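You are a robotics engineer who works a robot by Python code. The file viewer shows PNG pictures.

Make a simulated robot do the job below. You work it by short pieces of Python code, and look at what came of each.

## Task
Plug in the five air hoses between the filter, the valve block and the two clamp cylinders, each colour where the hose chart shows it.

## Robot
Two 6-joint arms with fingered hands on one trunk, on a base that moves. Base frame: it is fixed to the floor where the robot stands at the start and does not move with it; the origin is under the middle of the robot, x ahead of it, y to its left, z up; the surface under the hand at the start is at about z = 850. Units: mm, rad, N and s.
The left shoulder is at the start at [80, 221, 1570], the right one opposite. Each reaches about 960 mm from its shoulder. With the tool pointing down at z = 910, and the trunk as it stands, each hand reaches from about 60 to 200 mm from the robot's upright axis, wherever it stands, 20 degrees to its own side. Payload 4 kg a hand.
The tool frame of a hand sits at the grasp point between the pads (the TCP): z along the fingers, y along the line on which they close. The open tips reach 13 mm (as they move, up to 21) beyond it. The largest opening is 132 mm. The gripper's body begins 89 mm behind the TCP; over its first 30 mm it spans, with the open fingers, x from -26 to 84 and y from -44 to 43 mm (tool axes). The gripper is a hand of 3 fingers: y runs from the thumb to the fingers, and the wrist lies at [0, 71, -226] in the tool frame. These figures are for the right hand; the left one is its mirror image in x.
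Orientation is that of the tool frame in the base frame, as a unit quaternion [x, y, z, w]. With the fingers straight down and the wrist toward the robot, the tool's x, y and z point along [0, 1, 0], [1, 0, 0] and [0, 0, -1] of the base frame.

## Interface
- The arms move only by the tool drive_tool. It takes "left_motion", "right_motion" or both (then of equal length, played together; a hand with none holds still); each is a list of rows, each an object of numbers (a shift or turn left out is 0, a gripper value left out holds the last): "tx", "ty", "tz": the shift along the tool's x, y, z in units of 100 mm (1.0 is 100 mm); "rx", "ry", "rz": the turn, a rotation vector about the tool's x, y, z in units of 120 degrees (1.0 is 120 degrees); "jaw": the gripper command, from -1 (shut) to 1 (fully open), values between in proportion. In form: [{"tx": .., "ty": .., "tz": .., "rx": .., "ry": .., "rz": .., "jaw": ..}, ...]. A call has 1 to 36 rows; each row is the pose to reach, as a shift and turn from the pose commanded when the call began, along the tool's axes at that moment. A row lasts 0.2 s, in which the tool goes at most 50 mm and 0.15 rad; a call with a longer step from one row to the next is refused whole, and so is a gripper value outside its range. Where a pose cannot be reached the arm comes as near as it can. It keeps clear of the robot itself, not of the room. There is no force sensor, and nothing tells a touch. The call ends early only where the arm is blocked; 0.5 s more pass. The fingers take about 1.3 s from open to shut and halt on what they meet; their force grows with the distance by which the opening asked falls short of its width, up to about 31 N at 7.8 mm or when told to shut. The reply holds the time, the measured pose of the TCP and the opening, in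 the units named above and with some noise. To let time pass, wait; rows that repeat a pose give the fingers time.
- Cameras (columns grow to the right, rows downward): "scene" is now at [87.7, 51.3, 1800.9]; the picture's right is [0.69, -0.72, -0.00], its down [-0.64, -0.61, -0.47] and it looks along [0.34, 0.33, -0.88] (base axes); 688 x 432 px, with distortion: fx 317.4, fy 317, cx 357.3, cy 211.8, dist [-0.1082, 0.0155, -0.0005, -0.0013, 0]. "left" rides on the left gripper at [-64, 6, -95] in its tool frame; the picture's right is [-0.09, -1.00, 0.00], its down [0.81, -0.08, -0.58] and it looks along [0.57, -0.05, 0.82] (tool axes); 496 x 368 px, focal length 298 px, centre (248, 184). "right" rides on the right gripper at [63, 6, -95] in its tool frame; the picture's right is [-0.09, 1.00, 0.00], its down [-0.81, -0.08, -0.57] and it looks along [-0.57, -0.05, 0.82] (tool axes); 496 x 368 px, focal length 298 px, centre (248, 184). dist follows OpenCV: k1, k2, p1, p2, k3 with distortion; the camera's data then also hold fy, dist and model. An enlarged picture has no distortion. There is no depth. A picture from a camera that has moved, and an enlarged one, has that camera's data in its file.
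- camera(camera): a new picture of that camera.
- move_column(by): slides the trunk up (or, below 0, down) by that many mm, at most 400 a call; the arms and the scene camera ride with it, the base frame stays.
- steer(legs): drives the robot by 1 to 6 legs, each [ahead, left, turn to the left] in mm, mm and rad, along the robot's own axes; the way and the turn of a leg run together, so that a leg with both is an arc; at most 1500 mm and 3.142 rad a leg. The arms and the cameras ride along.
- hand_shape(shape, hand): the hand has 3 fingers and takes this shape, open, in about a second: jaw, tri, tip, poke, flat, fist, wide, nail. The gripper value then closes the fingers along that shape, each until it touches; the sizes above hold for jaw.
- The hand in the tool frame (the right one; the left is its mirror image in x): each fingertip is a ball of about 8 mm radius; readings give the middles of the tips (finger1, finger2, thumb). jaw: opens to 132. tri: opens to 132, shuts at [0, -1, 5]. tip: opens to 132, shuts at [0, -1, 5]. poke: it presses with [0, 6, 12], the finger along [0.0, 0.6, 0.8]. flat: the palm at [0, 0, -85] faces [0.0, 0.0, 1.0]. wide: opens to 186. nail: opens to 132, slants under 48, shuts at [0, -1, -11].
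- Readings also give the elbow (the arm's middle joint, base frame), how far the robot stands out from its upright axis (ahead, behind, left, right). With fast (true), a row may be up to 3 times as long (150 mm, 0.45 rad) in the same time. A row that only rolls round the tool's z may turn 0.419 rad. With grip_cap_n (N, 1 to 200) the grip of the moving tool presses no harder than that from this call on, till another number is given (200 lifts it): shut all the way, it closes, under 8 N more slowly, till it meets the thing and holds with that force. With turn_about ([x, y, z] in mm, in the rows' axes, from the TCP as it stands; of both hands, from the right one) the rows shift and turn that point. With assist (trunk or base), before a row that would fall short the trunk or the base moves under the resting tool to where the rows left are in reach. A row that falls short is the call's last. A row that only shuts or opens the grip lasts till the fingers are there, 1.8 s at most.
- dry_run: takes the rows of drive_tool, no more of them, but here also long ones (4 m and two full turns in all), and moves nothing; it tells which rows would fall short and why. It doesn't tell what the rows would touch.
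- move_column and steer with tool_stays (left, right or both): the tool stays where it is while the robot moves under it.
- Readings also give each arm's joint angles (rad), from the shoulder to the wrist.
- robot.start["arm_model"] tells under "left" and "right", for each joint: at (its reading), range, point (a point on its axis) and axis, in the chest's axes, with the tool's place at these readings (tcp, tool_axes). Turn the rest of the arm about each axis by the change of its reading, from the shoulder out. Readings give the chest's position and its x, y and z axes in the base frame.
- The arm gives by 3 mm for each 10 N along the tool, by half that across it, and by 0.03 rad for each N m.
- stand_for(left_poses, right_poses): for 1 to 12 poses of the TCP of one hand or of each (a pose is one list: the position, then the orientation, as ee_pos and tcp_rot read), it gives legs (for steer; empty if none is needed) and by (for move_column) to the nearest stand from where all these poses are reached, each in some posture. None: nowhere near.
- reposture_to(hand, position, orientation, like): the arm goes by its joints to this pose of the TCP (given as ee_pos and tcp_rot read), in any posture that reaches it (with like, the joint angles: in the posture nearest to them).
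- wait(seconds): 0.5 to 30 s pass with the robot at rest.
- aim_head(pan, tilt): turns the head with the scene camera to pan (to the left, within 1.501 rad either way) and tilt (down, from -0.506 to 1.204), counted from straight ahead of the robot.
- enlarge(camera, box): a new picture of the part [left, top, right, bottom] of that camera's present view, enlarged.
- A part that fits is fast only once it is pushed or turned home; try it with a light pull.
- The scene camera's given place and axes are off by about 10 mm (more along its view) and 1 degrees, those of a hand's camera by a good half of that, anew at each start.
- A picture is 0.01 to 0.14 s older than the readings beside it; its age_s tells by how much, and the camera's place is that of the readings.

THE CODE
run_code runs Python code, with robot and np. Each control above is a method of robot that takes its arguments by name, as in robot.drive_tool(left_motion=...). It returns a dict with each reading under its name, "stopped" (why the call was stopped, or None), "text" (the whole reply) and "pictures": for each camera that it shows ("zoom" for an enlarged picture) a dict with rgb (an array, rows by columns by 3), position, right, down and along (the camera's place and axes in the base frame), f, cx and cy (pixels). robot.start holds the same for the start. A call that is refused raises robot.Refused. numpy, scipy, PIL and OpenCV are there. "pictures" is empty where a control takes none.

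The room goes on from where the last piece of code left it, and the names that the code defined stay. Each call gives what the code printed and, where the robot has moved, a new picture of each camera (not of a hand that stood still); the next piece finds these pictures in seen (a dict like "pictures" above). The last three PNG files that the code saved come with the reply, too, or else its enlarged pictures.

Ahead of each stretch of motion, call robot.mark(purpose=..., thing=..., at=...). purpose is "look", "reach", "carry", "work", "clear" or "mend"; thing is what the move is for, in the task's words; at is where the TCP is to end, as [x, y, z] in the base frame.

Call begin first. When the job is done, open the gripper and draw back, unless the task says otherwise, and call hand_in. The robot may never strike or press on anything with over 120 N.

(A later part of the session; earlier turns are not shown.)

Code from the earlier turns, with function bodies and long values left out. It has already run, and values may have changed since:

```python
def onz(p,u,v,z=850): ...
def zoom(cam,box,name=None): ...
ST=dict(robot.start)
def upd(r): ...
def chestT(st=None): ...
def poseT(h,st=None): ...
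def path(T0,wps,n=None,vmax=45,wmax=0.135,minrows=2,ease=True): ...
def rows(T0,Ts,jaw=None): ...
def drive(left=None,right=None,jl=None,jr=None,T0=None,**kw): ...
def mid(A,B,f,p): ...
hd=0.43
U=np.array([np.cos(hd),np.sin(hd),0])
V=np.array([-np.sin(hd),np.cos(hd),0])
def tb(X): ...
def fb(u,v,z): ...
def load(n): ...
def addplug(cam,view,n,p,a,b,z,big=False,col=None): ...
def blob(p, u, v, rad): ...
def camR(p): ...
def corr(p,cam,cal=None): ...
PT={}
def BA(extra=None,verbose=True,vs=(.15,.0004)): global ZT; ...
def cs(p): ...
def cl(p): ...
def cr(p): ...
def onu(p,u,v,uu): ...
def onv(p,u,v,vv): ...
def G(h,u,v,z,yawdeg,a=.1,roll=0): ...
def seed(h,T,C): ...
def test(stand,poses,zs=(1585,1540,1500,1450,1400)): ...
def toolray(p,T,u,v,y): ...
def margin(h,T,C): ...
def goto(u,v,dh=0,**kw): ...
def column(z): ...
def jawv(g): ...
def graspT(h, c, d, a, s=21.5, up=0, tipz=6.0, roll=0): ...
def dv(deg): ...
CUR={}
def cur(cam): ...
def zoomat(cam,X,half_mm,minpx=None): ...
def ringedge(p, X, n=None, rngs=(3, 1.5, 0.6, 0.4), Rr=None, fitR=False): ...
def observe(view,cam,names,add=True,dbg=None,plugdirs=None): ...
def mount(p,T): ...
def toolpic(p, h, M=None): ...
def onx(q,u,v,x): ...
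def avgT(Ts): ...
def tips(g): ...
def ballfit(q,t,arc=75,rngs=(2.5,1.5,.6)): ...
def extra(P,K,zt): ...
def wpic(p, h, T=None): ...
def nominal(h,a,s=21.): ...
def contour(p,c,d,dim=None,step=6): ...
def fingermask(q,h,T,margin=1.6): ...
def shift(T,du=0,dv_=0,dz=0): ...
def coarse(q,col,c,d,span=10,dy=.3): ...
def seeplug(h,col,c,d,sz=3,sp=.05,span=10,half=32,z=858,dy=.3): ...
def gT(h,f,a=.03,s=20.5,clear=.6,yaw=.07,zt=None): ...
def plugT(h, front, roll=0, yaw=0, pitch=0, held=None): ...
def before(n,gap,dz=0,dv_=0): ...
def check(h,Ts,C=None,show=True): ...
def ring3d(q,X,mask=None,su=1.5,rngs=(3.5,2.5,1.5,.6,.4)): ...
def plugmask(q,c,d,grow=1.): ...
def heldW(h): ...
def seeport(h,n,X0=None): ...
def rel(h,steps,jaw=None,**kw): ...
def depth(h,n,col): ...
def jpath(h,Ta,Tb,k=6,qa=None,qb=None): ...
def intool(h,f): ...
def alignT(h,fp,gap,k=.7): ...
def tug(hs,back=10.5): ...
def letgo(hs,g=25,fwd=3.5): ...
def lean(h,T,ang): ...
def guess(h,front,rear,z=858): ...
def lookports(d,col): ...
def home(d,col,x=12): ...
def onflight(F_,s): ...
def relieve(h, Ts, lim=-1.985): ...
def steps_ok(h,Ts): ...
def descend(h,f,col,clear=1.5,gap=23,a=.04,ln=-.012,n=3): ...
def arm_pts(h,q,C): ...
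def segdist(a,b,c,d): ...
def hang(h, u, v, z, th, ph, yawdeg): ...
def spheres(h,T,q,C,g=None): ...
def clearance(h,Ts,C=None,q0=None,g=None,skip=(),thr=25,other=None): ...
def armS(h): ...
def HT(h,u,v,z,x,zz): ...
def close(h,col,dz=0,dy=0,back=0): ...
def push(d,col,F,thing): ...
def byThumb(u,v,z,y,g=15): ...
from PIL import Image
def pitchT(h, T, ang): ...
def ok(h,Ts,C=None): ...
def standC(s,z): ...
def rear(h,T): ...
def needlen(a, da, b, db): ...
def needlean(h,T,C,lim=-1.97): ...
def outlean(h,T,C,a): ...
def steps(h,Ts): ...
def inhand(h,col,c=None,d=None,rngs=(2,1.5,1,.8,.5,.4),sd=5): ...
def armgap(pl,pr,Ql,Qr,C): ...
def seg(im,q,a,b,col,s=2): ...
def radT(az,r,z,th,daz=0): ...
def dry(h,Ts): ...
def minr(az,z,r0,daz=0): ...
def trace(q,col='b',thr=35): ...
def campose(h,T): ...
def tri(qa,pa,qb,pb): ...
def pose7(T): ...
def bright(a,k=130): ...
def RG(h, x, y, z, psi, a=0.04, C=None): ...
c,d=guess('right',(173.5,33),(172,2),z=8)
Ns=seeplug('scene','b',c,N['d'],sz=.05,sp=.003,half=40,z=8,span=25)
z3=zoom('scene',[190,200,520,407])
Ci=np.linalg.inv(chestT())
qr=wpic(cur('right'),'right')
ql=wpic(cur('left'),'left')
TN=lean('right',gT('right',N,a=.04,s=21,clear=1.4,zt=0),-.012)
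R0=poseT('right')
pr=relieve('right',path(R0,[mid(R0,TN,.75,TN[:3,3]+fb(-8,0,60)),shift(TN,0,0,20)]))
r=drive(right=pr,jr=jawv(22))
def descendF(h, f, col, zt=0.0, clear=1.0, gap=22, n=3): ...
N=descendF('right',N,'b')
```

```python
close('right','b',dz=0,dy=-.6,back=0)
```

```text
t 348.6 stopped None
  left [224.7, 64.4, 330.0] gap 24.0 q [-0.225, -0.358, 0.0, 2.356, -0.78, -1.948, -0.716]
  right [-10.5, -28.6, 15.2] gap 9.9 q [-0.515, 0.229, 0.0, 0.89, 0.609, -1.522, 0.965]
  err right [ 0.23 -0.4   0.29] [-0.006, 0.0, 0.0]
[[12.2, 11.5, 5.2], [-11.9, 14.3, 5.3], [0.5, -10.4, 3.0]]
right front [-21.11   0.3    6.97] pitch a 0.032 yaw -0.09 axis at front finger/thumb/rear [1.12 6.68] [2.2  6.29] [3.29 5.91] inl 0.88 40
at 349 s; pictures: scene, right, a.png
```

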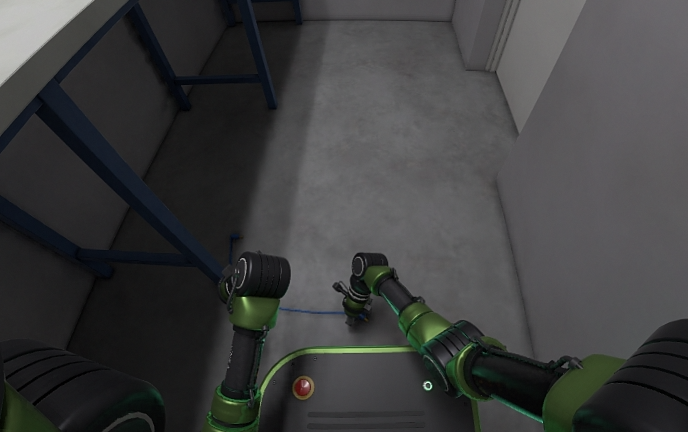

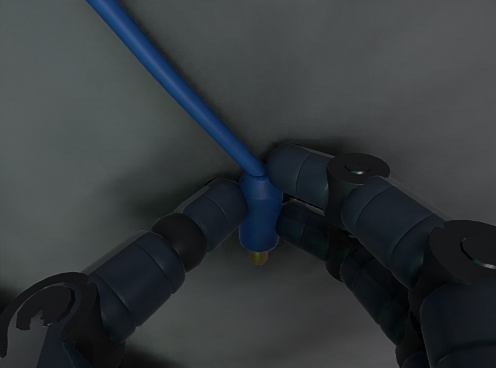

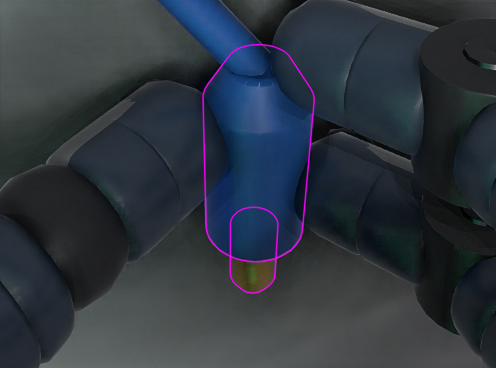

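```python
Cn=chestT();R0=poseT('right');L0=poseT('left');R1=shift(R0,0,0,4)
TRb,qa,a=needlean('right',RG('right',400,-270,290,-88,a=.2),Cn,-1.96);print(a,np.round(qa,2))
TLb,qb,a=needlean('left',RG('left',375,205,120,72,a=.04),Cn,-1.96);print(a,np.round(qb,2))
wr=[mid(R0,TRb,.1,R0[:3,3]+fb(-8,-3,45)),mid(R0,TRb,.5,RG('right',395,-100,180,0)[:3,3]),TRb]
n=13
pr=[R1]+relieve('right',path(R1,wr,n=n));pl=[L0]+relieve('left',path(L0,[TLb],n=n))
Ql=clearance('left',pl,g=24,thr=90);Qr=clearance('right',pr,g=10,thr=90);print(armgap(pl,pr,Ql,Qr,Cn),steps('left',pl),steps('right',pr))
print([np.round(tb(T[:3,3])) for T in pr[::3]])
```

```text
0.7000000000000001 [-0.09 -0.35  0.    2.28 -0.29 -1.96  0.12]
0.26 [-0.14 -0.19  0.    1.72 -0.18 -1.96 -0.17]
lean [0.   0.   0.   0.   0.01 0.04 0.08 0.1  0.1  0.08 0.04 0.01 0.  ]
lean [0.   0.   0.02 0.04 0.04 0.06 0.04 0.04 0.04 0.02 0.   0.   0.  ]
left n 14 ikerr 0.0 elbow 1.72 2.35 q4 -0.78 -0.18 wrist -1.98 -1.95 roll -0.72 -0.17 | near: []
right n 14 ikerr 0.0 elbow 0.89 2.28 q4 -0.29 0.61 wrist -1.97 -1.53 roll 0.12 1.06 | near: [(('tip', 'floor'), (5, 0)), (('finger', 'floor'), (25, 0))]
[181, 162, 139, 108, 91, 86, 93, 106, 128, 154, 184, 219, 244, 255] (np.float64(19.0), 0.072) (np.float64(35.3), 0.106)
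[array([-21., -22.,  19.]), array([-52., -31., 102.]), array([-129.,  -48.,  173.]), array([-212.,  -58.,  237.]), array([-296.,  -62.,  285.])]
at 349 s; pictures: none, as the robot has not moved
```

```python
TRb,qa,a=needlean('right',RG('right',410,-315,140,-100,a=.12),Cn,-1.96);print(a,np.round(qa,2))
wr=[mid(R0,TRb,.1,R0[:3,3]+fb(-10,-3,35)),mid(R0,TRb,.5,RG('right',398,-120,100,0)[:3,3]),TRb]
n=11
pr=[R1]+relieve('right',path(R1,wr,n=n));pl=[L0]+relieve('left',path(L0,[TLb],n=n))
Ql=clearance('left',pl,g=24,thr=90);Qr=clearance('right',pr,g=10,thr=90);g=armgap(pl,pr,Ql,Qr,Cn);print(g,steps('left',pl),steps('right',pr))
assert ok('left',pl) and ok('right',pr) and min(g)>30 and steps('right',pr)[1]<.15 and steps('right',pr)[0]<50
robot.mark(purpose='carry',thing='blue hose',at=TRb[:3,3].tolist())
r=drive(pl,pr,jawv(23),-1);print(ST['right_fingertips'])
im=inhand('right','b',sd=2);Image.fromarray(im).save('a.png')
```

```text
0.34 [ 0.17 -0.11  0.    1.71 -0.13 -1.96  0.05]
lean [0.   0.   0.   0.   0.   0.   0.02 0.02 0.02 0.   0.  ]
lean [0.   0.02 0.04 0.04 0.06 0.04 0.04 0.02 0.   0.   0.  ]
left n 12 ikerr 0.0 elbow 1.72 2.35 q4 -0.78 -0.18 wrist -1.98 -1.95 roll -0.72 -0.17 | near: []
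right n 12 ikerr 0.0 elbow 0.89 1.71 q4 -0.13 0.61 wrist -1.98 -1.53 roll 0.05 1.0 | near: [(('tip', 'floor'), (5, 0)), (('finger', 'floor'), (25, 0))]
[181, 165, 157, 153, 159, 171, 188, 210, 237, 268, 277, 276] (np.float64(23.0), 0.084) (np.float64(38.7), 0.075)
t 352.0 stopped None
  left [158.2, 57.1, 119.8] gap 23.6 q [-0.141, -0.201, 0.0, 1.737, -0.175, -1.96, -0.159]
  right [-287.1, -211.9, 138.6] gap 10.3 q [0.171, -0.122, 0.0, 1.716, -0.127, -1.955, 0.051]
  err left [ 0.19  0.44 -0.2 ] [0.001, 0.0, -0.002]
  err right [ 0.41  1.88 -1.4 ] [0.001, -0.002, 0.001]
[[11.4, 12.7, 5.5], [-11.9, 14.3, 5.3], [0.1, -9.7, 2.5]]
right front [-21.59   0.57   8.01] pitch a 0.036 yaw -0.097 axis at front finger/thumb/rear [1.5  7.67] [2.67 7.24] [3.83 6.81] inl 0.83 42
at 352 s; pictures: scene, right, left, a.png
```

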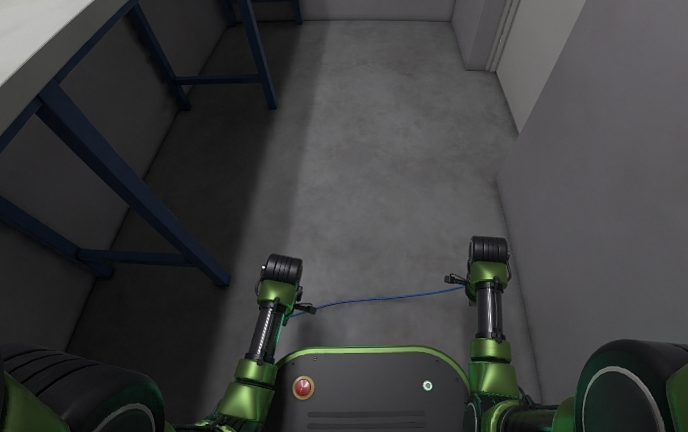

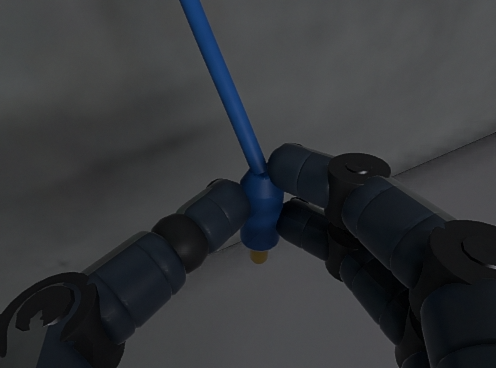

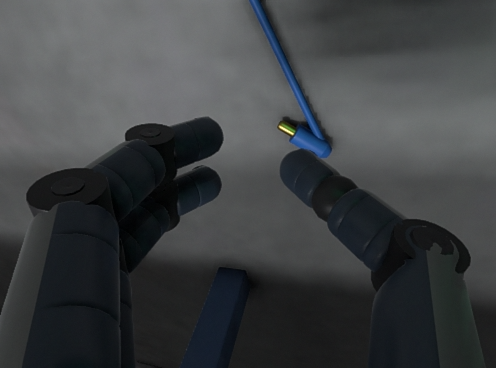

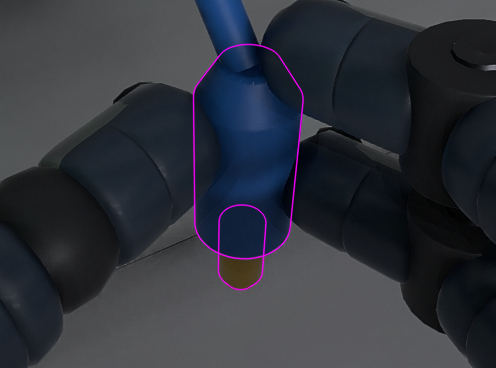

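```python
c,d=guess('left',(293,135),(327,150),z=8)
Mp=seeplug('left','b',c,d,sz=.05,sp=.003,span=4,z=8.2);Image.fromarray(Mp['im']).save('a.png')
ql=wpic(CUR['left'],'left');m=trace(ql,thr=25)
Rr=Mp['c']-Mp['d']*32;print('rear',np.round(tb(Rr),1))
for y in range(0,135,15):
    xs=np.where(m[y]>0)[0];xs=xs[xs>240+y*.45]
    if len(xs): X=onz(ql,xs.mean(),y,4);dd=tb(X-Rr);print(y,np.round(tb(X),1),round(np.hypot(*dd[:2])),round(np.degrees(np.arctan2(dd[1],dd[0]))%360),len(xs))
print(np.round((np.linalg.inv(chestT())@np.r_[Rr,1])[:2]))
```

```text
left b at [213.35 -15.62   8.18] yaw -126.4 pitch 0.1 inl 0.87
rear [232.3  10.2   8.1]
0 [121.1 -34.1   4. ] 120 202 11
15 [129.8 -31.3   4. ] 111 202 10
30 [139.1 -27.3   4. ] 100 202 10
45 [148.7 -24.1   4. ] 90 202 9
60 [158.8 -20.4   4. ] 80 203 9
75 [169.5 -16.2   4. ] 68 203 10
90 [180.7 -11.7   4. ] 56 203 9
105 [192.5  -7.4   4. ] 43 204 9
120 [205.   -3.2   4. ] 30 206 10
[355. 272.]
at 352 s; pictures: a.png
```

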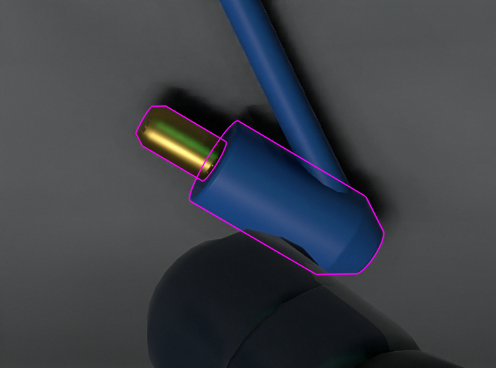

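```python
Rt=tb(Rr);HD=11.;GS=80
def byFinger(ang,r,z,g=GS,y=HD):
    f=np.array([np.cos(np.radians(y)),np.sin(np.radians(y))]);rt=np.array([f[1],-f[0]])
    p=Rt[:2]+r*np.array([np.cos(np.radians(ang)),np.sin(np.radians(ang))])-12*f-(8+g/2)*rt
    return G('left',p[0],p[1],z,y,a=0.)
SW=[byFinger(*x) for x in[(219,58,40),(219,58,15.5),(217.5,42,15.2),(232,38,15.2),(248,33,15.2),(270,31,15.2),(295,31,15.2),(320,31,15.2),(343,31,15.2)]]
Cn=chestT()
Tgm=lean('left',gT('left',dict(c=Rr+dv(15)*32,d=dv(15)),a=.04,s=21,clear=1,zt=0),-.012)
for z_ in (780,820,850,880):
    C=Cn.copy();C[2,3]=z_;print(z_,end=' ')
    clearance('left',SW+[shift(Tgm,0,0,18),Tgm],C=C,g=GS,thr=90,skip=('floor',))
print(ST['trunk travel left (down, up)'],ST['left_joint angles'])
```

```text
780 left n 11 ikerr 0.0 elbow 1.12 1.31 q4 -0.06 0.11 wrist -1.96 -1.87 roll -0.08 0.16 | near: []
820 left n 11 ikerr 0.0 elbow 0.87 1.11 q4 -0.06 0.1 wrist -1.82 -1.72 roll -0.07 0.14 | near: []
850 left n 11 ikerr 0.0 elbow 0.6 0.93 q4 -0.05 0.1 wrist -1.7 -1.55 roll -0.07 0.13 | near: []
880 left n 11 ikerr 68.2 elbow 0.03 0.68 q4 -0.06 0.1 wrist -1.55 -1.06 roll -0.04 0.12 | near: [(('wrist', 'leg'), (73, 10)), (('upper', 'table'), (79, 10))]
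[-33.0, 807.0] [-0.141, -0.201, 0.0, 1.737, -0.175, -1.96, -0.159]
at 352 s; pictures: none, as the robot has not moved
```

```python
L0=poseT('left');pl=relieve('left',path(L0,[SW[0]]))
assert ok('left',pl) and steps('left',pl)[1]<.15
robot.mark(purpose='mend',thing='blue hose plug folded back',at=SW[-1][:3,3].tolist())
r=drive(left=pl,jl=jawv(GS));print(ST['left_fingertips'])
Mp=seeplug('left','b',Mp['c'],Mp['d'],sz=.05,sp=.003,span=4,z=8.2);Image.fromarray(Mp['im']).save('a.png')
Rr=Mp['c']-Mp['d']*32;Rt=tb(Rr);T=poseT('left')
for t in ST['left_fingertips']:
    dd=tb(T[:3,:3]@np.array(t)+T[:3,3]-Rr);print(np.round(dd,1),round(np.hypot(*dd[:2]),1),round(np.degrees(np.arctan2(dd[1],dd[0]))%360,1))
```

```text
t 353.9 stopped None
  left [144.4, 86.4, 39.9] gap 81.1 q [-0.01, -0.054, 0.0, 1.326, 0.106, -1.957, 0.161]
  right [-287.1, -211.9, 138.4] gap 10.3 q [0.171, -0.122, 0.0, 1.716, -0.127, -1.955, 0.051]
  err left [ 0.93  0.27 -0.1 ] [-0.004, -0.001, -0.0]
[[-11.5, 47.9, 4.8], [12.0, 46.8, 5.0], [-0.6, -48.4, 4.6]]
left b at [214.13 -16.63   8.2 ] yaw -126.0 pitch 0.1 inl 0.98
[-67.8 -40.2  27.1] 78.8 210.6
[-45.  -34.6  26.9] 56.7 217.6
[-75.5  56.5  27. ] 94.3 143.2
at 354 s; pictures: scene, left, a.png
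```

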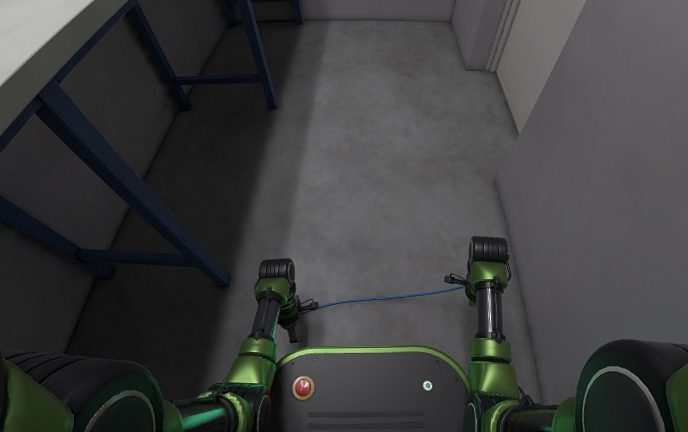

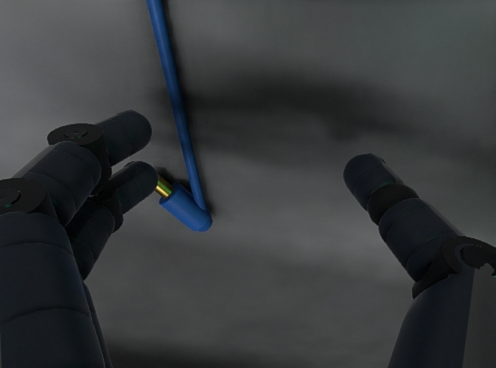

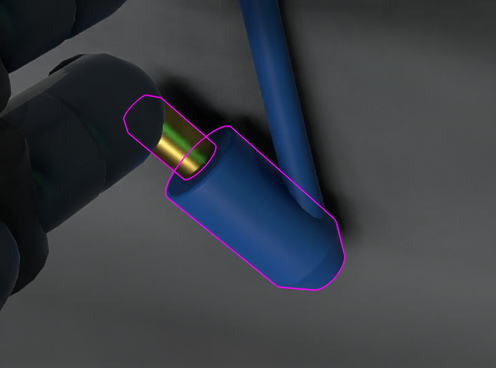

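```python
SW=[byFinger(*x) for x in[(219,57,25),(219,56,16),(218.5,43,15.3),(232,38,15.2),(248,33,15.2),(268,31,15.2),(288,31,15.2),(308,31,15.2),(326,31,15.2),(342,31,15.2)]]
Tgm=lean('left',gT('left',dict(c=Rr+dv(15)*32,d=dv(15)),a=.04,s=21,clear=1,zt=0),-.012)
up=byFinger(338,33,36)
pl=SW+[SW[-1],up,mid(up,shift(Tgm,0,0,22),.6,up[:3,3]*.4+shift(Tgm,0,0,23)[:3,3]*.6),shift(Tgm,0,0,21)]
assert ok('left',pl) and steps('left',pl)[1]<.15
r=drive(left=pl,jl=[jawv(GS)]*12+[jawv(45),jawv(24)])
Image.fromarray(bright(cur('left')['rgb'],130)).resize((992,736),Image.LANCZOS).save('a.png')
```

```text
t 357.3 stopped None
  left [214.5, 111.1, 36.0] gap 31.2 q [0.176, 0.01, 0.0, 1.237, -0.056, -1.96, -0.019]
  right [-287.0, -211.9, 138.5] gap 10.3 q [0.171, -0.122, 0.0, 1.716, -0.127, -1.955, 0.051]
  err left [-1.51 -1.56  0.52] [0.004, 0.001, 0.0]
at 357 s; pictures: scene, left, a.png
```

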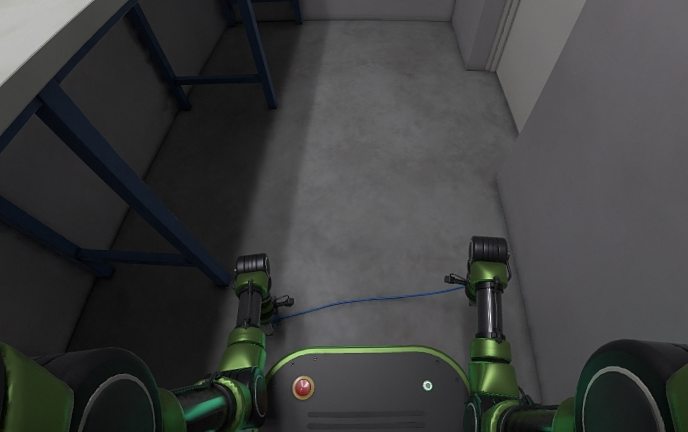

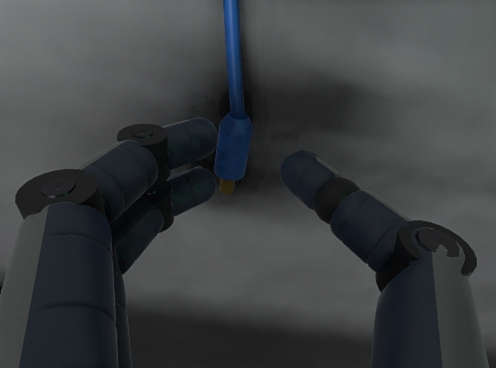

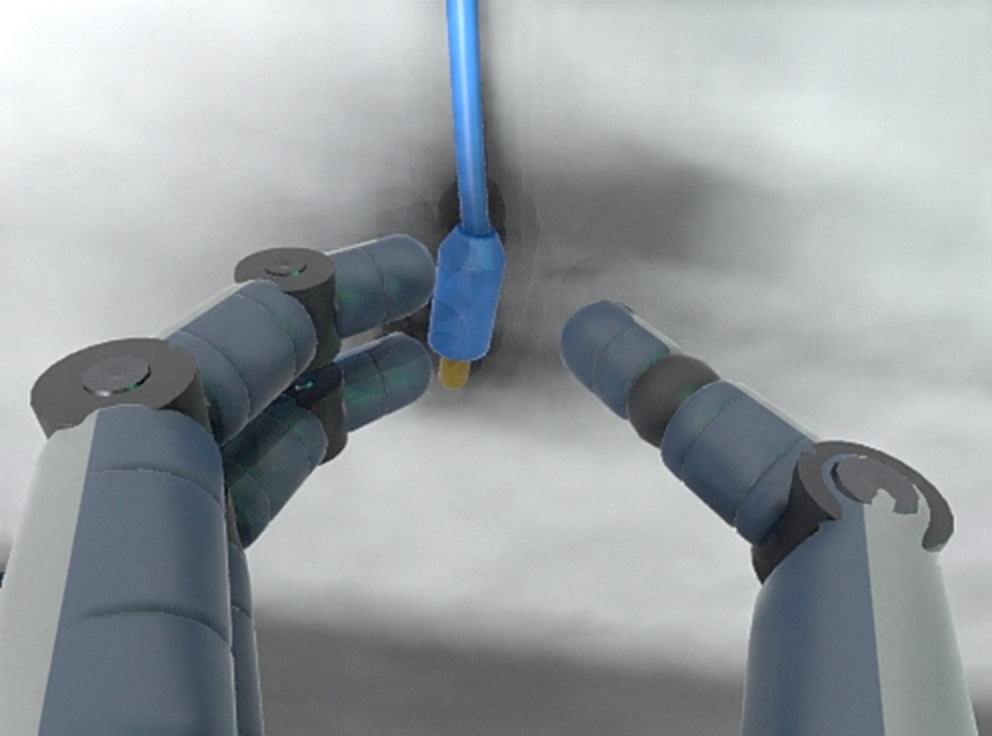

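```python
c,d=guess('left',(229,175),(238,118),z=8)
Mp=seeplug('left','b',c,d,span=4,z=8.2);intool('left',Mp)
g=seeplug('left','b',Mp['c'],Mp['d'],sz=.05,sp=.003,span=2.5,z=8.1)
T=lean('left',gT('left',g,a=.04,s=21,clear=1.0,zt=0),-.012)
pl=[shift(T,0,0,19),shift(T,0,0,11),shift(T,0,0,4),T];assert ok('left',pl) and steps('left',pl)[1]<.15
robot.mark(purpose='reach',thing='blue hose',at=T[:3,3].tolist())
r=drive(left=pl,jl=jawv(22))
f=seeplug('left','b',g['c'],g['d'],span=2.5,z=8);intool('left',f)
Mp=seeplug('left','b',f['c'],f['d'],sz=.05,sp=.003,span=2.5,z=8.1);intool('left',Mp)
Image.fromarray(np.hstack([f['im'],Mp['im']])).save('a.png')
```

```text
left b at [262.16   6.25   8.89] yaw 6.6 pitch -0.6 inl 0.94
left front [18.35  9.65 27.73] yaw 0.077 axis [ 9.16 27.41] [ 8.23 26.8 ] [ 7.29 26.19] tips over table: by plug 21.19 tip z 22.13
left b at [262.65   6.36   8.15] yaw 6.5 pitch 0.0 inl 0.96
t 358.6 stopped None
  left [219.1, 105.1, 15.3] gap 22.9 q [0.145, 0.051, 0.0, 1.122, -0.133, -1.869, -0.129]
  right [-287.1, -211.9, 138.5] gap 10.3 q [0.171, -0.124, 0.0, 1.716, -0.127, -1.955, 0.051]
  err left [1.29 0.52 0.82] [-0.001, -0.002, 0.004]
left b at [263.43   7.07   9.26] yaw 6.6 pitch -0.4 inl 0.95
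left front [20.32 -1.97  6.84] yaw -0.074 axis [-1.35  6.46] [-0.45  5.91] [0.45 5.36] tips over table: by plug 0.32 tip z 1.63
left b at [264.21   7.22   8.2 ] yaw 6.6 pitch 0.2 inl 0.94
left front [21.07 -2.07  7.92] yaw -0.075 axis [-1.39  7.61] [-0.49  7.19] [0.41 6.76] tips over table: by plug 1.47 tip z 1.63
at 359 s; pictures: scene, left, a.png
```

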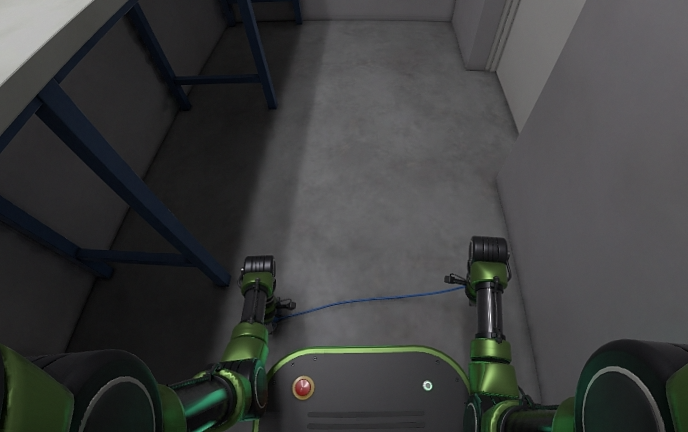

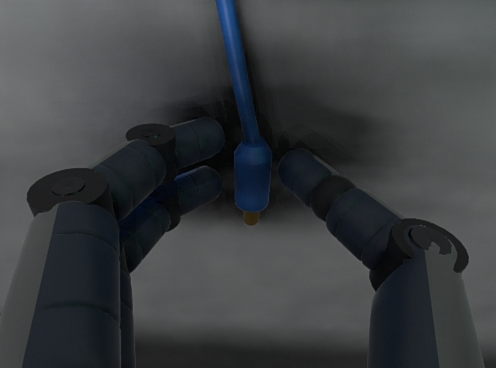

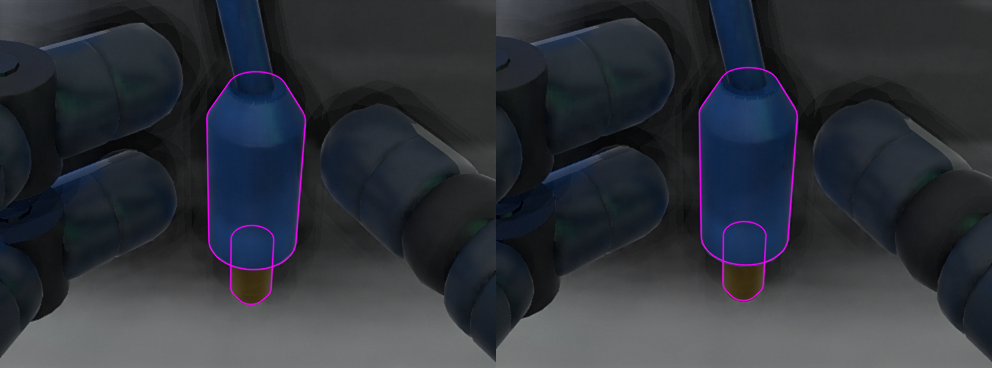

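```python
close('left','b',dz=-.6,dy=-.9)
a=inhand('left','b',sd=2);b=inhand('right','b',sd=2);Image.fromarray(np.hstack([a,b])).save('a.png');print(ST['right_fingertips'])
```

```text
t 360.0 stopped None
  left [221.4, 103.2, 16.1] gap 10.0 q [0.148, 0.052, 0.0, 1.126, -0.133, -1.868, -0.133]
  right [-287.1, -211.9, 138.4] gap 10.3 q [0.171, -0.122, 0.0, 1.714, -0.127, -1.955, 0.051]
  err left [ 2.71 -2.7   1.39] [-0.008, 0.0, -0.004]
[[-11.9, 15.1, 6.3], [11.7, 15.4, 4.9], [-0.7, -14.5, 4.3]]
left front [20.05 -2.21  5.31] pitch a -0.015 yaw -0.215 axis at front finger/thumb/rear [-0.46  5.43] [2.16 5.6 ] [4.78 5.78] inl 0.92 76
left front [20.05 -2.19  5.32] pitch a -0.015 yaw -0.215 axis at front finger/thumb/rear [-0.44  5.44] [2.18 5.62] [4.79 5.79] inl 0.91 76
right front [-21.66   0.55   8.08] pitch a 0.035 yaw -0.096 axis at front finger/thumb/rear [1.48 7.75] [2.63 7.33] [3.79 6.91] inl 0.83 42
[[11.4, 12.7, 5.5], [-11.9, 14.3, 5.3], [0.1, -9.7, 2.5]]
at 360 s; pictures: scene, left, a.png
```

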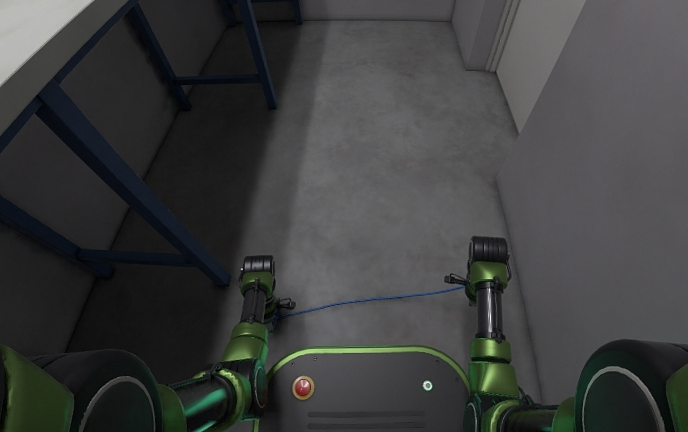

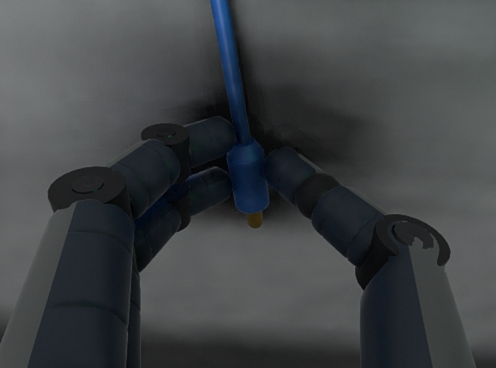

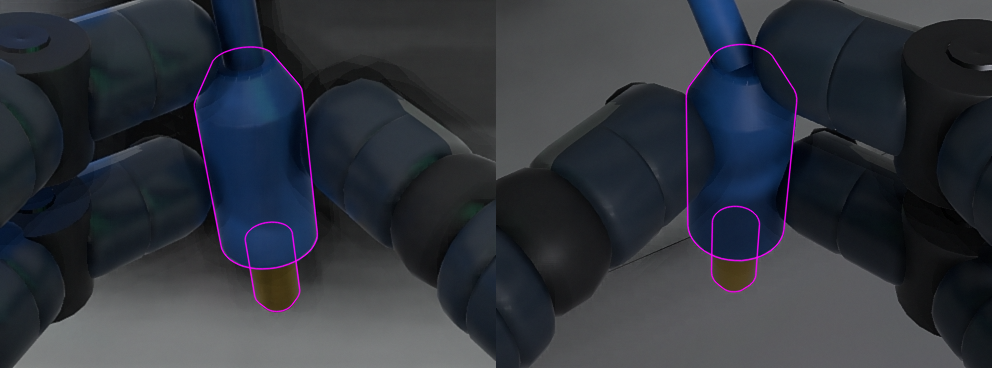

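```python
L0=poseT('left')
robot.mark(purpose='carry',thing='blue hose',at=shift(L0,0,0,300)[:3,3].tolist())
r=drive(left=[shift(L0,0,0,1),shift(L0,0,0,2),shift(L0,0,0,3.5)],jl=-1);print(ST['left_fingertips'])
Image.fromarray(inhand('left','b',sd=2)).save('a.png')
```

```text
t 361.0 stopped None
  left [219.7, 106.5, 17.6] gap 12.0 q [0.147, 0.047, 0.0, 1.134, -0.134, -1.876, -0.133]
  right [-287.0, -211.8, 138.6] gap 10.3 q [0.171, -0.124, 0.0, 1.716, -0.127, -1.955, 0.051]
  err left [-1.7  3.3 -2. ] [0.004, -0.001, 0.002]
[[-12.0, 13.8, 4.8], [12.8, 14.4, 5.4], [-0.4, -10.7, 2.3]]
left front [20.68 -0.25  5.29] pitch a 0.028 yaw -0.187 axis at front finger/thumb/rear [1.4  5.04] [3.67 4.71] [5.95 4.38] inl 0.89 55
at 361 s; pictures: scene, a.png
```

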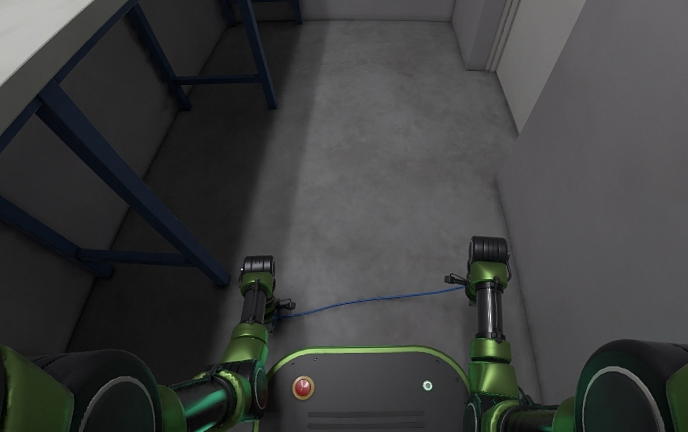

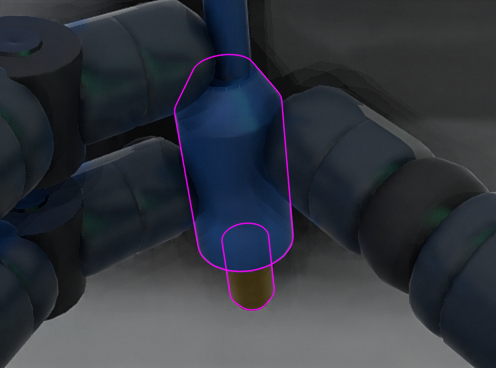

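```python
Cn=chestT();L0=poseT('left');R0=poseT('right')
TRc,qa,a=needlean('right',RG('right',395,-175,375,-35,a=.3),Cn,-1.95);print(a,np.round(qa,2))
TLc,qb,a=needlean('left',RG('left',395,215,375,35,a=.3),Cn,-1.95);print(a,np.round(qb,2))
wl=[mid(L0,TLc,.1,L0[:3,3]+fb(-8,-4,40)),mid(L0,TLc,.55,RG('left',380,240,210,0)[:3,3]),TLc]
wr=[mid(R0,TRc,.5,RG('right',402,-240,250,0)[:3,3]),TRc]
n=max(len(path(L0,wl,vmax=42)),len(path(R0,wr,vmax=42)))+1
plA=relieve('left',path(L0,wl,n=n));prA=relieve('right',path(R0,wr,n=n))
Ql=clearance('left',plA,g=10,thr=70);Qr=clearance('right',prA,g=10,thr=70);print(armgap(plA,prA,Ql,Qr,Cn),steps('left',plA),steps('right',prA))
print([round(np.linalg.norm(rear('left',A)[0]-rear('right',B)[0])) for A,B in zip([L0]+plA,[R0]+prA)])
for z_ in (900,1100,1300,1580):
    C=Cn.copy();C[2,3]=z_;K=C@np.linalg.inv(Cn);clearance('left',[K@plA[-1]],C=C,q0=Ql[-1],g=10,thr=90)
S2=(112,314,0.);x0,y0,_=tb(Cn[:3,3]);h0=np.arctan2(Cn[1,0],Cn[0,0])-hd
for f in (.33,.66,1):
    C=standC((x0+(S2[0]-x0)*f,y0+(S2[1]-y0)*f,h0+(S2[2]-h0)*f),1580);K=C@np.linalg.inv(Cn)
    clearance('left',[K@plA[-1]],C=C,q0=Ql[-1],g=10,thr=90);clearance('right',[K@prA[-1]],C=C,q0=Qr[-1],g=10,thr=90)
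La,Ra=K@plA[-1],K@prA[-1];print(tb(La[:3,3]),tb(Ra[:3,3]))
TLu=plugT('right',before('Lu',10,.5));TB=plugT('left',before('B',10,.5))
qLu=clearance('right',[TLu,shift(TLu,24)],C=C,q0=seed('right',TLu,C),g=10,thr=30)
qB=clearance('left',[TB,shift(TB,24)],C=C,q0=seed('left',TB,C),g=10,thr=30)
LW,qw,a=needlean('left',G('left',560,530,1000,12,a=.1),C,-1.95);print(a,np.round(qw,2),armgap([LW,LW],[TLu,shift(TLu,24)],[qw,qw],qLu,C))
```

```text
0.72 [-0.64 -0.42  0.    2.44 -0.82 -1.95 -0.3 ]
0.64 [-0.5  -0.42  0.    2.45 -0.86 -1.94 -0.48]
lean [0.   0.   0.02 0.04 0.04 0.04 0.04 0.04 0.02 0.   0.   0.  ]
left n 12 ikerr 0.0 elbow 1.26 2.45 q4 -0.86 -0.16 wrist -1.97 -1.91 roll -0.48 -0.15 | near: [(('tip', 'floor'), (25, 0)), (('finger', 'floor'), (44, 0))]
right n 12 ikerr 0.0 elbow 1.76 2.44 q4 -0.82 -0.16 wrist -1.96 -1.95 roll -0.3 0.04 | near: []
[277, 272, 274, 243, 205, 172, 144, 121, 103, 89, 82, 80] (np.float64(36.7), 0.13) (np.float64(27.0), 0.11)
[592, 578, 553, 529, 506, 484, 462, 442, 423, 405, 388, 376, 372]
left n 1 ikerr 0.0 elbow 2.45 2.45 q4 -0.86 -0.86 wrist -1.94 -1.94 roll -0.48 -0.48 | near: []
left n 1 ikerr 0.0 elbow 2.45 2.45 q4 -0.86 -0.86 wrist -1.94 -1.94 roll -0.48 -0.48 | near: [(('elbow', 'table'), (45, 0)), (('upper', 'table'), (79, 0))]
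left n 1 ikerr 0.0 elbow 2.45 2.45 q4 -0.86 -0.86 wrist -1.94 -1.94 roll -0.48 -0.48 | near: [(('elbow', 'table'), (74, 0))]
left n 1 ikerr 0.0 elbow 2.45 2.45 q4 -0.86 -0.86 wrist -1.94 -1.94 roll -0.48 -0.48 | near: []
left n 1 ikerr 0.0 elbow 2.45 2.45 q4 -0.86 -0.86 wrist -1.94 -1.94 roll -0.48 -0.48 | near: []
right n 1 ikerr 0.0 elbow 2.44 2.44 q4 -0.82 -0.82 wrist -1.95 -1.95 roll -0.3 -0.3 | near: []
left n 1 ikerr 0.0 elbow 2.45 2.45 q4 -0.86 -0.86 wrist -1.94 -1.94 roll -0.48 -0.48 | near: []
right n 1 ikerr 0.0 elbow 2.44 2.44 q4 -0.82 -0.82 wrist -1.95 -1.95 roll -0.3 -0.3 | near: []
left n 1 ikerr 0.0 elbow 2.45 2.45 q4 -0.86 -0.86 wrist -1.94 -1.94 roll -0.48 -0.48 | near: []
right n 1 ikerr 0.0 elbow 2.44 2.44 q4 -0.82 -0.82 wrist -1.95 -1.95 roll -0.3 -0.3 | near: []
[ 507.62  528.98 1175.49] [ 507.62  139.   1175.49]
right n 2 ikerr 0.0 elbow 1.2 1.3 q4 -0.69 -0.69 wrist -1.71 -1.68 roll -1.32 -1.31 | near: [(('tip', 'cylL'), (2, 1)), (('finger', 'cylL'), (4, 1)), (('palm', 'clampL'), (13, 1)), (('finger', 'rodL'), (15, 1)), (('box', 'clampL'), (21, 1)), (('tip', 'rodL'), (24, 1)), (('finger', 'clampL'), (24, 1))]
left n 2 ikerr 0.0 elbow 1.01 1.12 q4 -0.7 -0.69 wrist -1.53 -1.49 roll -1.3 -1.29 | near: [(('tip', 'valves'), (2, 1)), (('finger', 'valves'), (4, 1)), (('finger', 'solenoids'), (10, 1)), (('palm', 'solenoids'), (11, 1)), (('tip', 'trayL'), (14, 1)), (('box', 'solenoids'), (24, 1)), (('finger', 'trayL'), (29, 1))]
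0.0 [-0.21 -0.02  0.    1.76 -0.71 -1.89 -1.29] [67, 78]
at 361 s; pictures: none, as the robot has not moved
```

```python
TRc,qa,a=needlean('right',RG('right',470,-185,360,8,a=.1),Cn,-1.95);print(a,np.round(qa,2))
TLc,qb,a=needlean('left',RG('left',470,205,360,-6,a=.1),Cn,-1.95);print(a,np.round(qb,2))
wl=[mid(L0,TLc,.1,L0[:3,3]+fb(-8,-8,40)),mid(L0,TLc,.58,RG('left',425,240,190,0)[:3,3]),TLc]
wr=[mid(R0,TRc,.58,RG('right',450,-245,230,0)[:3,3]),TRc]
n=max(len(path(L0,wl,vmax=42)),len(path(R0,wr,vmax=42)))+1
plA=relieve('left',path(L0,wl,n=n));prA=relieve('right',path(R0,wr,n=n))
Ql=clearance('left',plA,g=10,thr=70);Qr=clearance('right',prA,g=10,thr=70);print(armgap(plA,prA,Ql,Qr,Cn),steps('left',plA),steps('right',prA))
print([round(np.linalg.norm(rear('left',A)[0]-rear('right',B)[0])) for A,B in zip([L0]+plA,[R0]+prA)])
for z_ in (900,1000,1100,1200,1300):
    C=Cn.copy();C[2,3]=z_;K=C@np.linalg.inv(Cn);clearance('left',[K@plA[-1]],C=C,q0=Ql[-1],g=10,thr=90)
S2=(82,314,0.)
for f in (.33,.66,1):
    C=standC((x0+(S2[0]-x0)*f,y0+(S2[1]-y0)*f,h0+(S2[2]-h0)*f),1580);K=C@np.linalg.inv(Cn)
    clearance('left',[K@plA[-1]],C=C,q0=Ql[-1],g=10,thr=90);clearance('right',[K@prA[-1]],C=C,q0=Qr[-1],g=10,thr=90)
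La,Ra=K@plA[-1],K@prA[-1];print(tb(La[:3,3]),tb(Ra[:3,3]))
qLu=clearance('right',[TLu,shift(TLu,24)],C=C,q0=seed('right',TLu,C),g=10,thr=10)
qB=clearance('left',[TB,shift(TB,24)],C=C,q0=seed('left',TB,C),g=10,thr=10)
def approachPlan(La,Ra,C,TLu,ql0,qr0):
    Lm=needlean('left',G('left',490,515,1075,0,a=.1),C,-1.95)[0];Rm=needlean('right',G('right',490,150,1075,0,a=.1),C,-1.95)[0]
    LW=needlean('left',G('left',570,520,965,5,a=.06),C,-1.95)[0]
    wl=[Lm,mid(Lm,LW,.6,fb(525,518,1005)),LW];wr=[Rm,mid(Rm,TLu,.7,fb(560,180,990)),TLu]
    n=max(len(path(La,wl,vmax=34)),len(path(Ra,wr,vmax=34)))
    pl=path(La,wl,n=n);pr=path(Ra,wr,n=n)
    Ql=clearance('left',pl,C=C,q0=ql0,g=10,thr=30);Qr=clearance('right',pr,C=C,q0=qr0,g=10,thr=30);g=armgap(pl,pr,Ql,Qr,C);print(g)
    return pl,pr,g
_=approachPlan(La,Ra,C,TLu,Ql[-1],Qr[-1])
```

```text
0.16 [-0.3   0.02  0.    2.19 -0.8  -1.94 -1.72]
0.14 [-0.24  0.02  0.    2.18 -0.8  -1.94 -1.75]
lean [0.   0.01 0.04 0.08 0.08 0.1  0.08 0.08 0.06 0.06 0.04 0.02 0.   0.   0.   0.   0.  ]
lean [0.   0.   0.   0.02 0.02 0.02 0.02 0.02 0.02 0.   0.   0.   0.   0.   0.   0.   0.  ]
left n 17 ikerr 0.0 elbow 1.2 2.18 q4 -0.8 -0.17 wrist -1.98 -1.91 roll -1.75 -0.18 | near: [(('tip', 'floor'), (18, 0)), (('finger', 'floor'), (38, 0))]
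right n 17 ikerr 0.0 elbow 1.71 2.19 q4 -0.8 -0.16 wrist -1.98 -1.94 roll -1.72 0.01 | near: []
[280, 276, 273, 272, 272, 265, 246, 226, 209, 193, 177, 163, 150, 138, 127, 119, 117] (np.float64(29.6), 0.117) (np.float64(24.7), 0.124)
[592, 583, 567, 552, 539, 526, 513, 500, 487, 474, 462, 449, 436, 423, 410, 397, 387, 383]
left n 1 ikerr 0.0 elbow 2.18 2.18 q4 -0.8 -0.8 wrist -1.94 -1.94 roll -1.75 -1.75 | near: []
left n 1 ikerr 0.0 elbow 2.18 2.18 q4 -0.8 -0.8 wrist -1.94 -1.94 roll -1.75 -1.75 | near: []
left n 1 ikerr 0.0 elbow 2.18 2.18 q4 -0.8 -0.8 wrist -1.94 -1.94 roll -1.75 -1.75 | near: []
left n 1 ikerr 0.0 elbow 2.18 2.18 q4 -0.8 -0.8 wrist -1.94 -1.94 roll -1.75 -1.75 | near: []
left n 1 ikerr 0.0 elbow 2.18 2.18 q4 -0.8 -0.8 wrist -1.94 -1.94 roll -1.75 -1.75 | near: []
left n 1 ikerr 0.0 elbow 2.18 2.18 q4 -0.8 -0.8 wrist -1.94 -1.94 roll -1.75 -1.75 | near: []
right n 1 ikerr 0.0 elbow 2.19 2.19 q4 -0.8 -0.8 wrist -1.94 -1.94 roll -1.72 -1.72 | near: []
left n 1 ikerr 0.0 elbow 2.18 2.18 q4 -0.8 -0.8 wrist -1.94 -1.94 roll -1.75 -1.75 | near: []
right n 1 ikerr 0.0 elbow 2.19 2.19 q4 -0.8 -0.8 wrist -1.94 -1.94 roll -1.72 -1.72 | near: []
left n 1 ikerr 0.0 elbow 2.18 2.18 q4 -0.8 -0.8 wrist -1.94 -1.94 roll -1.75 -1.75 | near: []
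right n 1 ikerr 0.0 elbow 2.19 2.19 q4 -0.8 -0.8 wrist -1.94 -1.94 roll -1.72 -1.72 | near: []
[ 552.64  518.98 1160.61] [ 552.64  129.   1160.61]
right n 2 ikerr 0.0 elbow 1.06 1.17 q4 -0.69 -0.69 wrist -1.67 -1.63 roll -1.31 -1.3 | near: [(('tip', 'cylL'), (2, 1)), (('finger', 'cylL'), (4, 1))]
left n 2 ikerr 0.0 elbow 0.84 0.98 q4 -0.7 -0.7 wrist -1.48 -1.43 roll -1.28 -1.26 | near: [(('tip', 'valves'), (2, 1)), (('finger', 'valves'), (4, 1)), (('finger', 'solenoids'), (10, 1))]
left n 11 ikerr 0.0 elbow 1.53 2.2 q4 -0.8 -0.69 wrist -1.96 -1.75 roll -1.73 -1.34 | near: []
right n 11 ikerr 0.0 elbow 1.17 2.2 q4 -0.81 -0.69 wrist -1.96 -1.67 roll -1.68 -1.31 | near: [(('tip', 'cylL'), (26, 10)), (('box', 'clampL'), (27, 10)), (('finger', 'cylL'), (27, 10))]
[111, 102, 94, 90, 81, 72, 63, 57, 54, 52, 52]
at 361 s; pictures: none, as the robot has not moved
```

```python
assert ok('left',plA) and ok('right',prA)
robot.mark(purpose='carry',thing='blue hose',at=Ra[:3,3].tolist())
r=drive(plA,prA,-1,-1)
def grips():
    print(ST['time'],ST['left_finger_gap'],ST['right_finger_gap'],ST['left_fingertips'],ST['right_fingertips']);return ST['left_finger_gap']>6 and ST['right_finger_gap']>6
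go=grips() and not r['stopped']
if go:
    r=upd(robot.move_column(by=400.));go=grips() and not r['stopped']
if go:
    r=upd(robot.move_column(by=400.));go=grips() and not r['stopped']
if go:
    r=goto(*S2);go=grips()
print(ST['chest position'],tb(poseT('left')[:3,3]),tb(poseT('right')[:3,3]))
a=inhand('left','b',sd=2);b=inhand('right','b',sd=2);Image.fromarray(np.hstack([a,b])).save('a.png')
```

```text
t 365.0 stopped None
  left [200.2, -30.0, 358.3] gap 11.3 q [-0.258, 0.016, 0.0, 2.185, -0.815, -1.95, -1.742]
  right [-145.8, -208.3, 359.7] gap 10.3 q [-0.293, 0.009, 0.0, 2.201, -0.803, -1.941, -1.731]
  err left [-1.23 -2.01 -1.7 ] [0.009, -0.002, -0.003]
  err right [-1.   -0.79 -0.3 ] [-0.001, 0.006, 0.0]
365.0 11.3 10.3 [[-12.0, 13.8, 4.8], [12.8, 14.4, 5.4], [-0.4, -10.7, 2.3]] [[11.4, 12.7, 5.5], [-11.9, 14.3, 5.3], [0.1, -9.7, 2.5]]
370.6 11.3 10.3 [[-12.0, 13.8, 4.8], [12.8, 14.4, 5.4], [-0.4, -10.7, 2.3]] [[11.4, 12.7, 5.5], [-11.9, 14.3, 5.3], [0.1, -9.7, 2.5]]
375.9 11.3 10.3 [[-12.0, 13.8, 4.8], [12.8, 14.4, 5.4], [-0.4, -10.7, 2.3]] [[11.4, 12.7, 5.5], [-11.9, 14.3, 5.3], [0.1, -9.7, 2.5]]
base [ 82.04 318.49] 0.013 None
380.1 11.1 10.3 [[-12.0, 13.8, 4.8], [12.8, 14.4, 5.4], [-0.4, -10.7, 2.3]] [[11.4, 12.7, 5.5], [-11.9, 14.3, 5.3], [0.1, -9.7, 2.5]]
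[-55.8, 322.2, 1580.5] [ 551.07  526.07 1158.1 ] [ 554.89  135.96 1159.8 ]
left front [21.91 -0.43  6.6 ] pitch a 0.038 yaw -0.185 axis at front finger/thumb/rear [1.43 6.23] [3.67 5.78] [5.92 5.33] inl 0.98 55
right front [-21.56   0.41   7.91] pitch a 0.047 yaw -0.1 axis at front finger/thumb/rear [1.37 7.46] [2.57 6.89] [3.77 6.33] inl 0.93 42
at 380 s; pictures: scene, right, left, a.png
```

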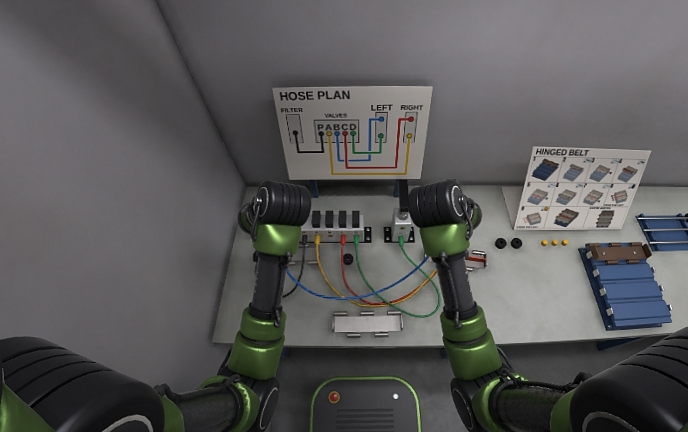

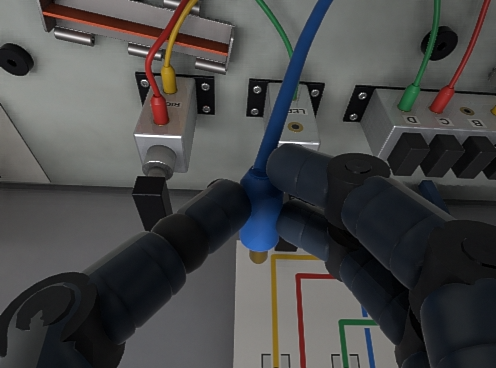

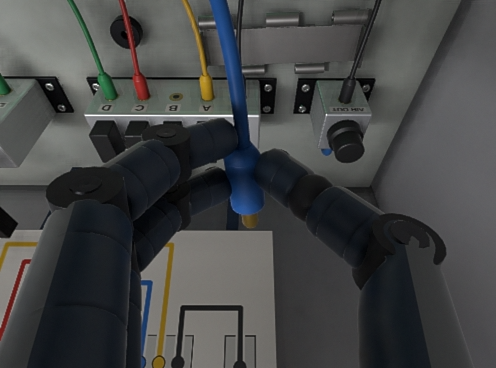

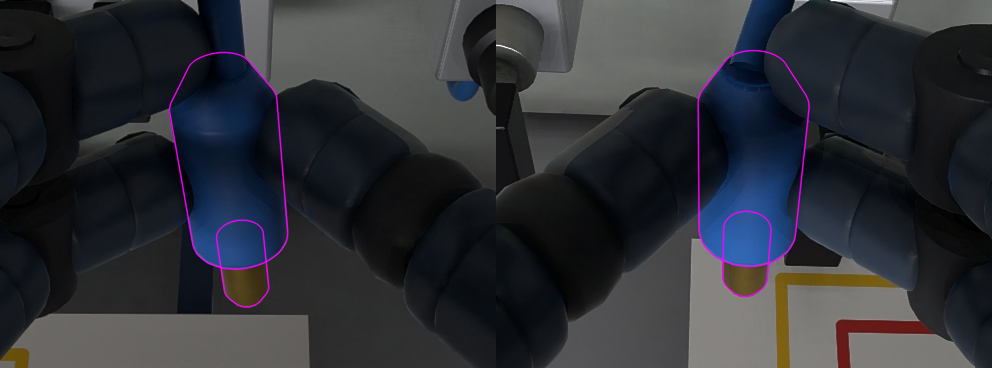

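```python
fL=seeport('right','Lu');fB=seeport('left','B')
Image.fromarray(np.hstack([fB['im'],fL['im']])).save('b.png')
assert fL['inl']>.8 and np.linalg.norm(fL['dx'])<8
PT['Lu']=fL['X']
if fB['inl']>.8 and np.linalg.norm(fB['dx'])<8: PT['B']=fB['X']
Cn=chestT();TLu=plugT('right',before('Lu',11,.5))
pl,pr,g=approachPlan(poseT('left'),poseT('right'),Cn,TLu,None,None)
assert ok('left',pl) and ok('right',pr) and min(g)>25
robot.mark(purpose='carry',thing='blue hose to the upper port of the left cylinder',at=TLu[:3,3].tolist())
r=drive(pl,pr,-1,-1);grips()
F=lookports({'right':'Lu'},'b')
```

```text
right Lu port [685.42 198.17 948.19] vs map [-0.93 -1.44 -1.9 ] inl 0.9 90 | port - tip [  94.13   57.56 -212.48] plug yaw,pitch 0.054 0.21
left B port [685.8  429.9  897.92] vs map [-0.64  0.42 -2.82] inl 0.89 90 | port - tip [  98.08  -96.12 -261.73] plug yaw,pitch 0.101 0.198
left n 11 ikerr 0.0 elbow 1.52 2.19 q4 -0.81 -0.69 wrist -1.96 -1.76 roll -1.72 -1.33 | near: []
right n 11 ikerr 0.0 elbow 1.21 2.21 q4 -0.8 -0.69 wrist -1.95 -1.66 roll -1.68 -1.31 | near: [(('box', 'clampL'), (27, 10)), (('tip', 'cylL'), (28, 10)), (('finger', 'cylL'), (29, 10))]
[111, 103, 94, 90, 81, 72, 63, 57, 53, 52, 52]
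t 383.3 stopped None
  left [300.5, 707.7, 966.8] gap 11.3 q [-0.239, 0.08, 0.0, 1.55, -0.695, -1.768, -1.33]
  right [498.1, 444.9, 957.3] gap 10.3 q [-0.346, 0.295, 0.0, 1.243, -0.691, -1.681, -1.319]
  err left [-0.84 -2.58  1.8 ] [0.001, 0.0, 0.001]
  err right [-0.7   0.94  1.71] [0.001, 0.003, 0.004]
383.3 11.3 10.3 [[-12.0, 13.8, 4.8], [12.3, 15.5, 5.0], [0.5, -8.5, 1.6]] [[11.4, 12.7, 5.5], [-11.9, 14.3, 5.3], [0.1, -9.7, 2.5]]
right front [-22.25   0.45   8.62] pitch a 0.05 yaw -0.104 axis at front finger/thumb/rear [1.52 8.11] [2.77 7.51] [4.02 6.91] inl 0.93 43
right Lu port [686.72 198.43 951.35] vs map [1.3  0.26 3.16] inl 0.95 77 | port - tip [11.84 -0.8   1.76] plug yaw,pitch -0.007 -0.005
at 383 s; pictures: scene, right, left, b.png, a.png
```

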